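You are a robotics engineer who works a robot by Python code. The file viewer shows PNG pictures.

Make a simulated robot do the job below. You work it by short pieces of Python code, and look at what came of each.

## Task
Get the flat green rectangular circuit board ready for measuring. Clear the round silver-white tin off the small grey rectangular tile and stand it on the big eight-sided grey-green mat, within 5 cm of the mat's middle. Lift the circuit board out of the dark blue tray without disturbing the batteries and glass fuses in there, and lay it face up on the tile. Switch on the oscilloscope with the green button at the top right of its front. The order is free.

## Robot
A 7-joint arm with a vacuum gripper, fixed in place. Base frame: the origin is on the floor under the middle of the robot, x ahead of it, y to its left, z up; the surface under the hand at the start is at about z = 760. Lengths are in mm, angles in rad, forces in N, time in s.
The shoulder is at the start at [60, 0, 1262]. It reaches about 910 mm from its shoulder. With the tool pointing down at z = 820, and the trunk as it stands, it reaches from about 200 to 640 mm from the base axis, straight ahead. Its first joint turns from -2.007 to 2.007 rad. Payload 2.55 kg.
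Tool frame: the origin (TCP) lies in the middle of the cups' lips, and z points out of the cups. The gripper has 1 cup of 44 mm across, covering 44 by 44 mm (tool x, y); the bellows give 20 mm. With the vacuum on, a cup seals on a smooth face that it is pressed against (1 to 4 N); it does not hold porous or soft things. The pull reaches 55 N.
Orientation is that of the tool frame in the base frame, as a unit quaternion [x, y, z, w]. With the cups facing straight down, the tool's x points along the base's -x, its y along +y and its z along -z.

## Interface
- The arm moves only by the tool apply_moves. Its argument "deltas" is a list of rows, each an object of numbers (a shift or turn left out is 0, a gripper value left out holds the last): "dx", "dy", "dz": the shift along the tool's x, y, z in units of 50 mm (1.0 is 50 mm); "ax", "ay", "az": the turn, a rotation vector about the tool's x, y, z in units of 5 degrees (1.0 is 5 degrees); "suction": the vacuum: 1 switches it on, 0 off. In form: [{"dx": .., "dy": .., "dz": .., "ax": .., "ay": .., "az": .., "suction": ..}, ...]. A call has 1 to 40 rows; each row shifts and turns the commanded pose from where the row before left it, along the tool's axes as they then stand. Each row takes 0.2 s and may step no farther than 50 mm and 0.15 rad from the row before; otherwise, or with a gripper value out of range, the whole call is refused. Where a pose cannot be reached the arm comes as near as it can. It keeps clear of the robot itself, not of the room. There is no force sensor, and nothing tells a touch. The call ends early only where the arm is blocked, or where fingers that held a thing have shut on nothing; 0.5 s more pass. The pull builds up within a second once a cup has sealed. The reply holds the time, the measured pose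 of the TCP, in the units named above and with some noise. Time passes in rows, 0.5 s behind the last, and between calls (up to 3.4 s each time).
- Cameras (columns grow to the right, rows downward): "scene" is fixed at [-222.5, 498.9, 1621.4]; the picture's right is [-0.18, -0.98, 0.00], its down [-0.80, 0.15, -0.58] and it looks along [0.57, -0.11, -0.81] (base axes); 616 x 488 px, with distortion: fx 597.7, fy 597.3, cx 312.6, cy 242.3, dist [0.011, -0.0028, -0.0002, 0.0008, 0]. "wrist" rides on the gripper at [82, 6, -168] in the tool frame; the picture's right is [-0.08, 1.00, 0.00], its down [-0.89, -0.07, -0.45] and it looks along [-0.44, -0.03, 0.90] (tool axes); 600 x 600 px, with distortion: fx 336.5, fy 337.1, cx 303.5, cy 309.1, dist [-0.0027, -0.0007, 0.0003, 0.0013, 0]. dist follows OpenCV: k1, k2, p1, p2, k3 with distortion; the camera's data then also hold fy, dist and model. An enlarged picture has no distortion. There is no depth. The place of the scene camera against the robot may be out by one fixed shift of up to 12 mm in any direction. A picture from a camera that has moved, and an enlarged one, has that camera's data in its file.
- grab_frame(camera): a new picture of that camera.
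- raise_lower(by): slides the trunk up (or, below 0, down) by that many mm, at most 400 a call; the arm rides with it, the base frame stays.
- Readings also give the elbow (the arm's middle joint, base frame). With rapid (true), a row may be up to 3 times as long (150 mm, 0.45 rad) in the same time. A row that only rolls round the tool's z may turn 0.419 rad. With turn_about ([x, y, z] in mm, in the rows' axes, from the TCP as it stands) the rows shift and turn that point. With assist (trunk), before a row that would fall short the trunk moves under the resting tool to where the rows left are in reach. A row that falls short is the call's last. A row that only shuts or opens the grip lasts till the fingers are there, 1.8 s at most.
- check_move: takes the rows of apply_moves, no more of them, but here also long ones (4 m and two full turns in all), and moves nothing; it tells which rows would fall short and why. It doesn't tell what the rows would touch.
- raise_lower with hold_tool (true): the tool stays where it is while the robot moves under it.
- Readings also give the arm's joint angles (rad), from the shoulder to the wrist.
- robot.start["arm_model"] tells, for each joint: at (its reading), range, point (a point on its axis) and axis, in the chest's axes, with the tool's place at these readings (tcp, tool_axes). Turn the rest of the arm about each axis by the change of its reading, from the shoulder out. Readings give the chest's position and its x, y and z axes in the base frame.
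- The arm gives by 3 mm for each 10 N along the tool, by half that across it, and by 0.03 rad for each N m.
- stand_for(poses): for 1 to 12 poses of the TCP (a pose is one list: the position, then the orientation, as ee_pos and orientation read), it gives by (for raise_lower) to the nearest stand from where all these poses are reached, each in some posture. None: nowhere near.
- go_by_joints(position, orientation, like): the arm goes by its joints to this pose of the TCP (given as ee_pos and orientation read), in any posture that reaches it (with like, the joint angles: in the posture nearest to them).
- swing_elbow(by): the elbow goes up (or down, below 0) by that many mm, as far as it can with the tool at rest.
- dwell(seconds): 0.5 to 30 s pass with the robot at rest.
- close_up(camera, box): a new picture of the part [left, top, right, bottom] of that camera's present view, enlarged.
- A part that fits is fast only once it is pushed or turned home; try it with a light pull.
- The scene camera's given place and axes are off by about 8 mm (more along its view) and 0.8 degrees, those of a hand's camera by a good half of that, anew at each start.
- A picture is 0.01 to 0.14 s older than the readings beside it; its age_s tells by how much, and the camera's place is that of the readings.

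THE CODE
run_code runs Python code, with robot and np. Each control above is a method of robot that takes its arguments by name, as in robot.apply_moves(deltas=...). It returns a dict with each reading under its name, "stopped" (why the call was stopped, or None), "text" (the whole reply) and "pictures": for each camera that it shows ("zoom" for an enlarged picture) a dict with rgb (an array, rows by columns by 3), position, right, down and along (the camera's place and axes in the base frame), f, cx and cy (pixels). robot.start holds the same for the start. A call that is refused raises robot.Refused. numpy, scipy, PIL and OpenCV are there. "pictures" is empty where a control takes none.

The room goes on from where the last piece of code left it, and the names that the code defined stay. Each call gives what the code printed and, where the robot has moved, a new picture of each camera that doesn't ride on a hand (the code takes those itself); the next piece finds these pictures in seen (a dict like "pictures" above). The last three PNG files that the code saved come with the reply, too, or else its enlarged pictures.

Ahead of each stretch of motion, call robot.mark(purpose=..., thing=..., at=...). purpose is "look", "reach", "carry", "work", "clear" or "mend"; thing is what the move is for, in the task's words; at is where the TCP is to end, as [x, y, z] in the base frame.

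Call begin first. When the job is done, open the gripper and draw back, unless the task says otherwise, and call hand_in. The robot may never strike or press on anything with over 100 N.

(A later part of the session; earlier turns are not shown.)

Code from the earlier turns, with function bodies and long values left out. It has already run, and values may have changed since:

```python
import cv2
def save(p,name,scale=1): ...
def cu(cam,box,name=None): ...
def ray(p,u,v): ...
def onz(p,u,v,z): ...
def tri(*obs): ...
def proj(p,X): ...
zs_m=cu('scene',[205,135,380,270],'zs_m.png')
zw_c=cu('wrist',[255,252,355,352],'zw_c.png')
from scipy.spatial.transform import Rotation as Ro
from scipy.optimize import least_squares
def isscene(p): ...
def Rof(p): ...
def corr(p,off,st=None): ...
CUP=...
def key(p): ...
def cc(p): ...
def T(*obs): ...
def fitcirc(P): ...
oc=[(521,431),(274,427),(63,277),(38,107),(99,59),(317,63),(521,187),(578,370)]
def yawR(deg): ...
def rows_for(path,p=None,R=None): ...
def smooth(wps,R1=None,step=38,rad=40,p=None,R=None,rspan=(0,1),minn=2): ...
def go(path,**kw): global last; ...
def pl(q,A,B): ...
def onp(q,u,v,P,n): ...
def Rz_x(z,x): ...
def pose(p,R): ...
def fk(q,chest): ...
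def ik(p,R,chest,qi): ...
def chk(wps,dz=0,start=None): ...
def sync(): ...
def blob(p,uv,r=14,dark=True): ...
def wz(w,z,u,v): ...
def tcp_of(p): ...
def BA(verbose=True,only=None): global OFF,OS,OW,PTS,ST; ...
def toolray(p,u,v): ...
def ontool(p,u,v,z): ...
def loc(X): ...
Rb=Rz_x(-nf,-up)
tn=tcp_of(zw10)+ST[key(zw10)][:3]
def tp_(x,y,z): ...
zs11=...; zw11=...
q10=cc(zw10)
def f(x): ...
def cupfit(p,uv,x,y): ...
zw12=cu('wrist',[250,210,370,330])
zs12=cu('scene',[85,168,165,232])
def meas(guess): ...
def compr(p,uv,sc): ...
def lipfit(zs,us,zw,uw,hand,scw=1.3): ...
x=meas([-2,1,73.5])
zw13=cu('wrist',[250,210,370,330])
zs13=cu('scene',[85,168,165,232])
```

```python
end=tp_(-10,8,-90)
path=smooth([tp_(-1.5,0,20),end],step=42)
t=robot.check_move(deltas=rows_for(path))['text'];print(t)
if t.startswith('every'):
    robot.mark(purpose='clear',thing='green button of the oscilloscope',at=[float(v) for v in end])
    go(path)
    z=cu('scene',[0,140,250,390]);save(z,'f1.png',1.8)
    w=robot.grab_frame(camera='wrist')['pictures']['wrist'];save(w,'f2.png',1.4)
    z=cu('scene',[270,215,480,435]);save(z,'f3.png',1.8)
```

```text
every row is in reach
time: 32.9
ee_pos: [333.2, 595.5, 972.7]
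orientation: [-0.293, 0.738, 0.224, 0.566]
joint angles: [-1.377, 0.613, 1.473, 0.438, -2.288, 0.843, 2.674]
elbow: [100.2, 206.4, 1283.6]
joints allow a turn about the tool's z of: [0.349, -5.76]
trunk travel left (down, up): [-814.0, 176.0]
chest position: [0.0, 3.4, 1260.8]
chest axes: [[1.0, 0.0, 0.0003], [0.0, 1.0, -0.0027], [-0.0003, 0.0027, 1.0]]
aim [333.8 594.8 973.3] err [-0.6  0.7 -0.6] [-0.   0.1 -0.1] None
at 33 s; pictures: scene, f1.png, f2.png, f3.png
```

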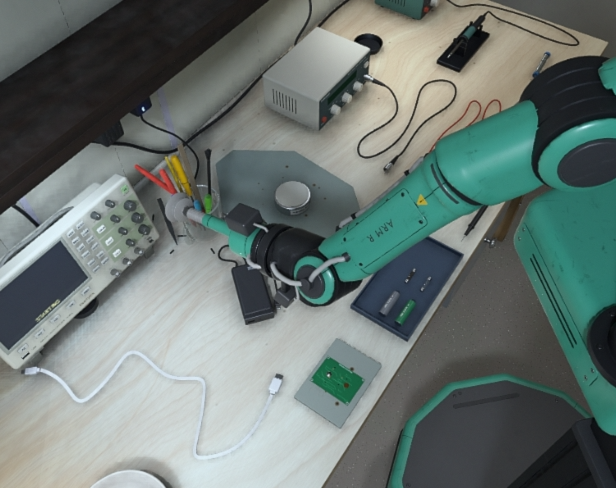

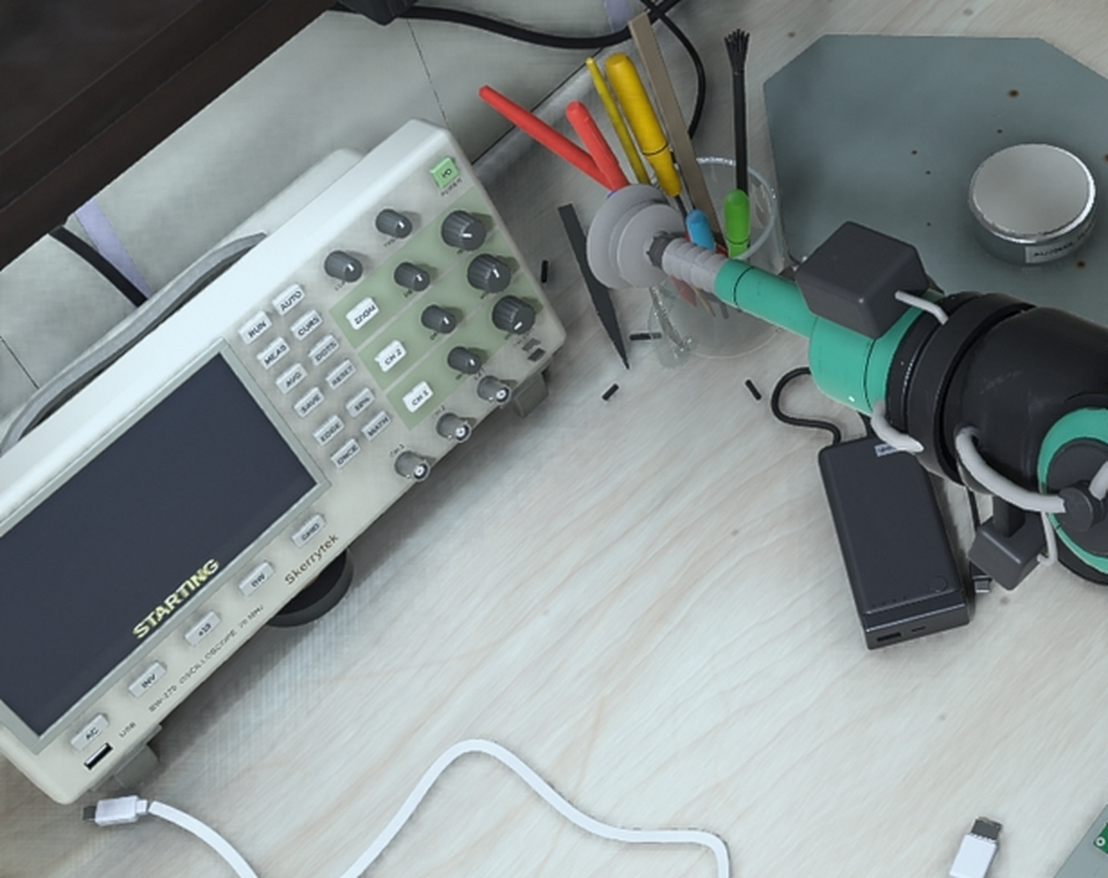

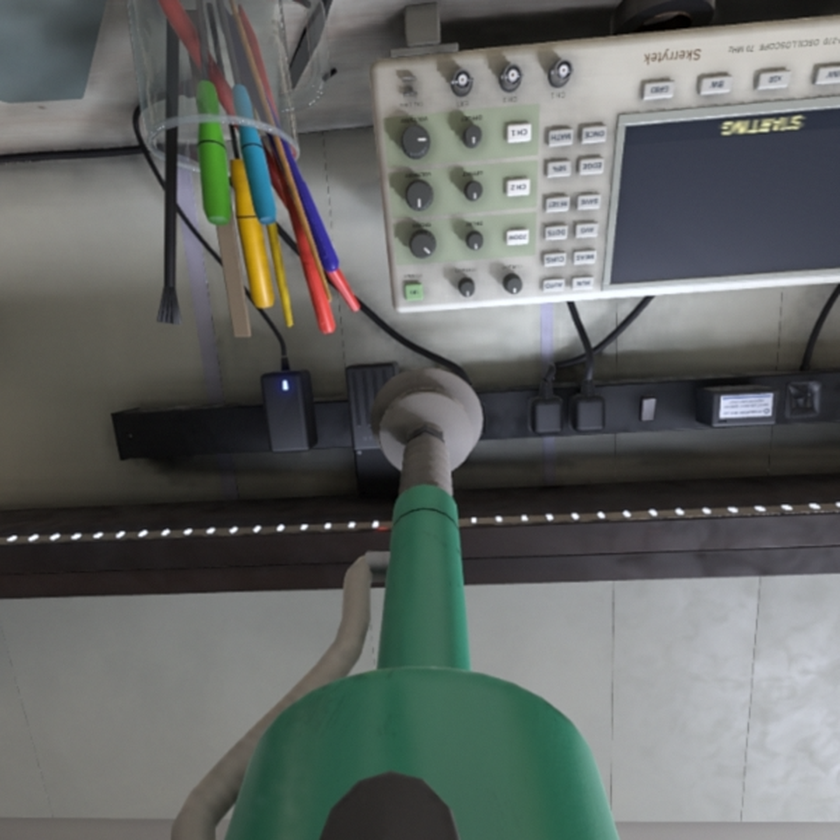

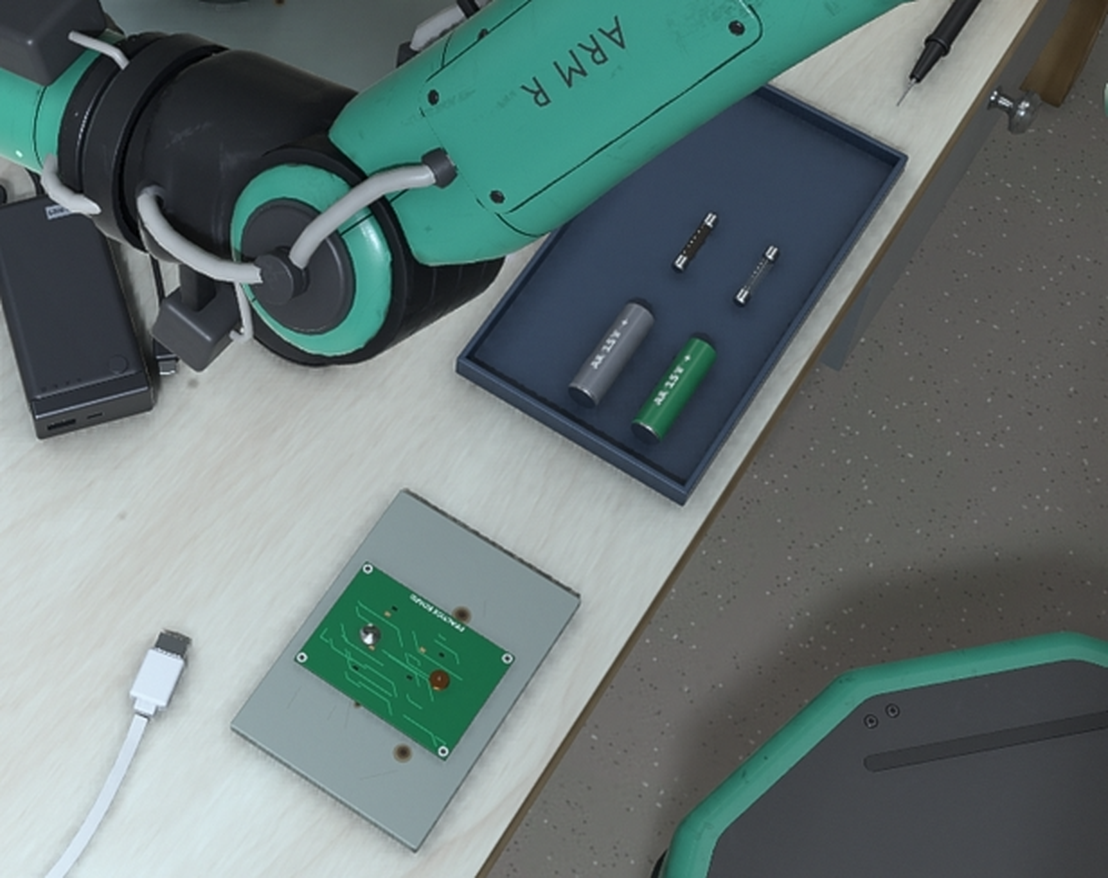

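```python
robot.dwell(seconds=4)
z=cu('scene',[0,140,250,390]);save(z,'f1.png',1.8)
matc=np.array([onz(cc(zs_m),u,v,PTS['m4'][2]) for u,v in oc]).mean(0)
tinp=onz(cc(z),1031/1.8,189/1.8,789.5);print(matc,tinp,np.linalg.norm((tinp-matc)[:2]))
```

```text
[486.9 415.6 763.8] [477.8 411.3 789.5] 10.065938412110468
at 37 s; pictures: scene, f1.png
```

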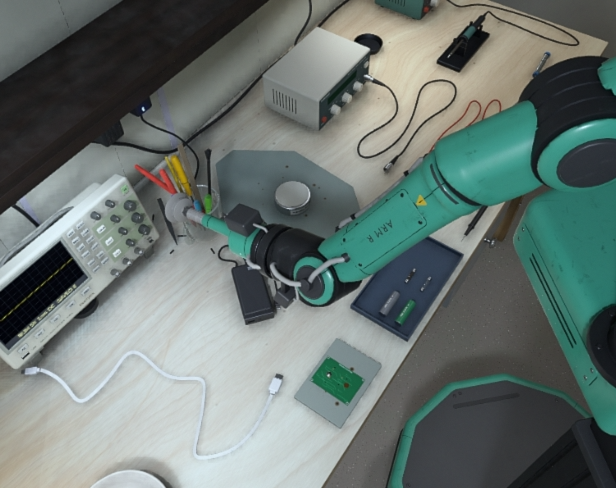

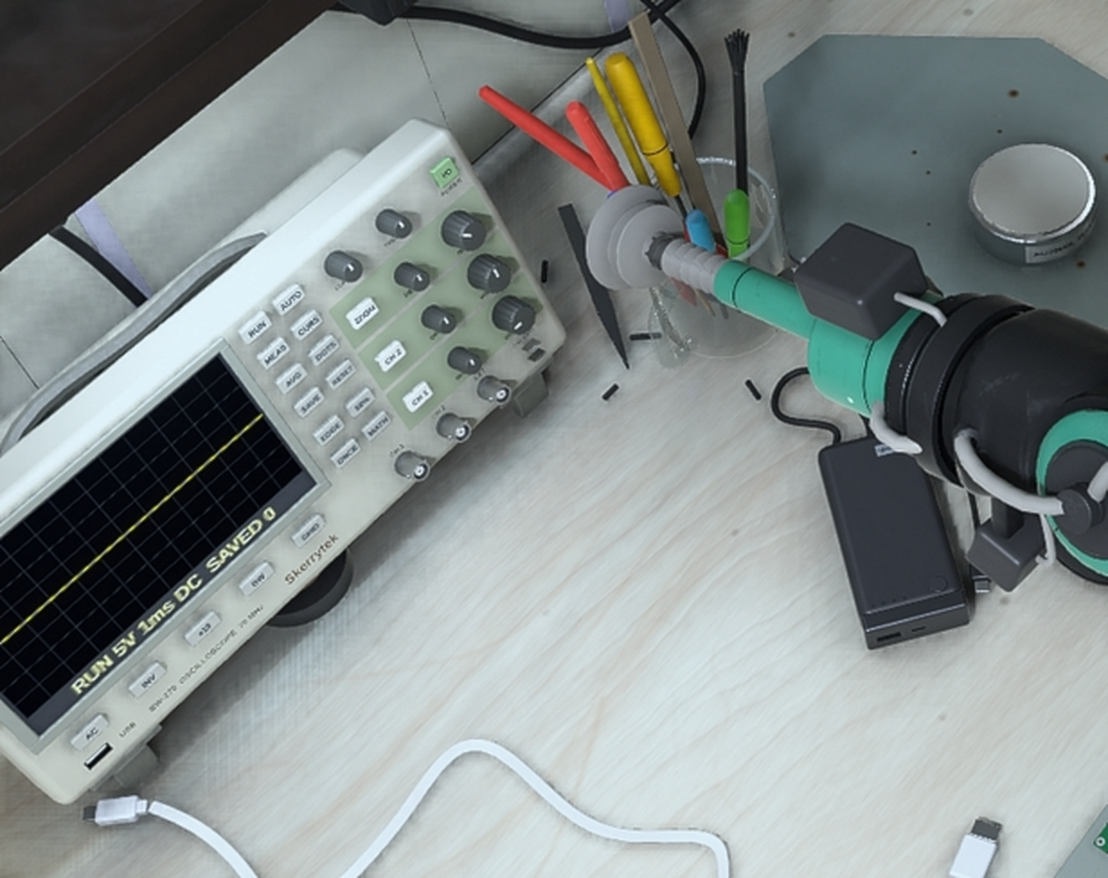

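Request:
hand_in()

```text
Handed in.
```

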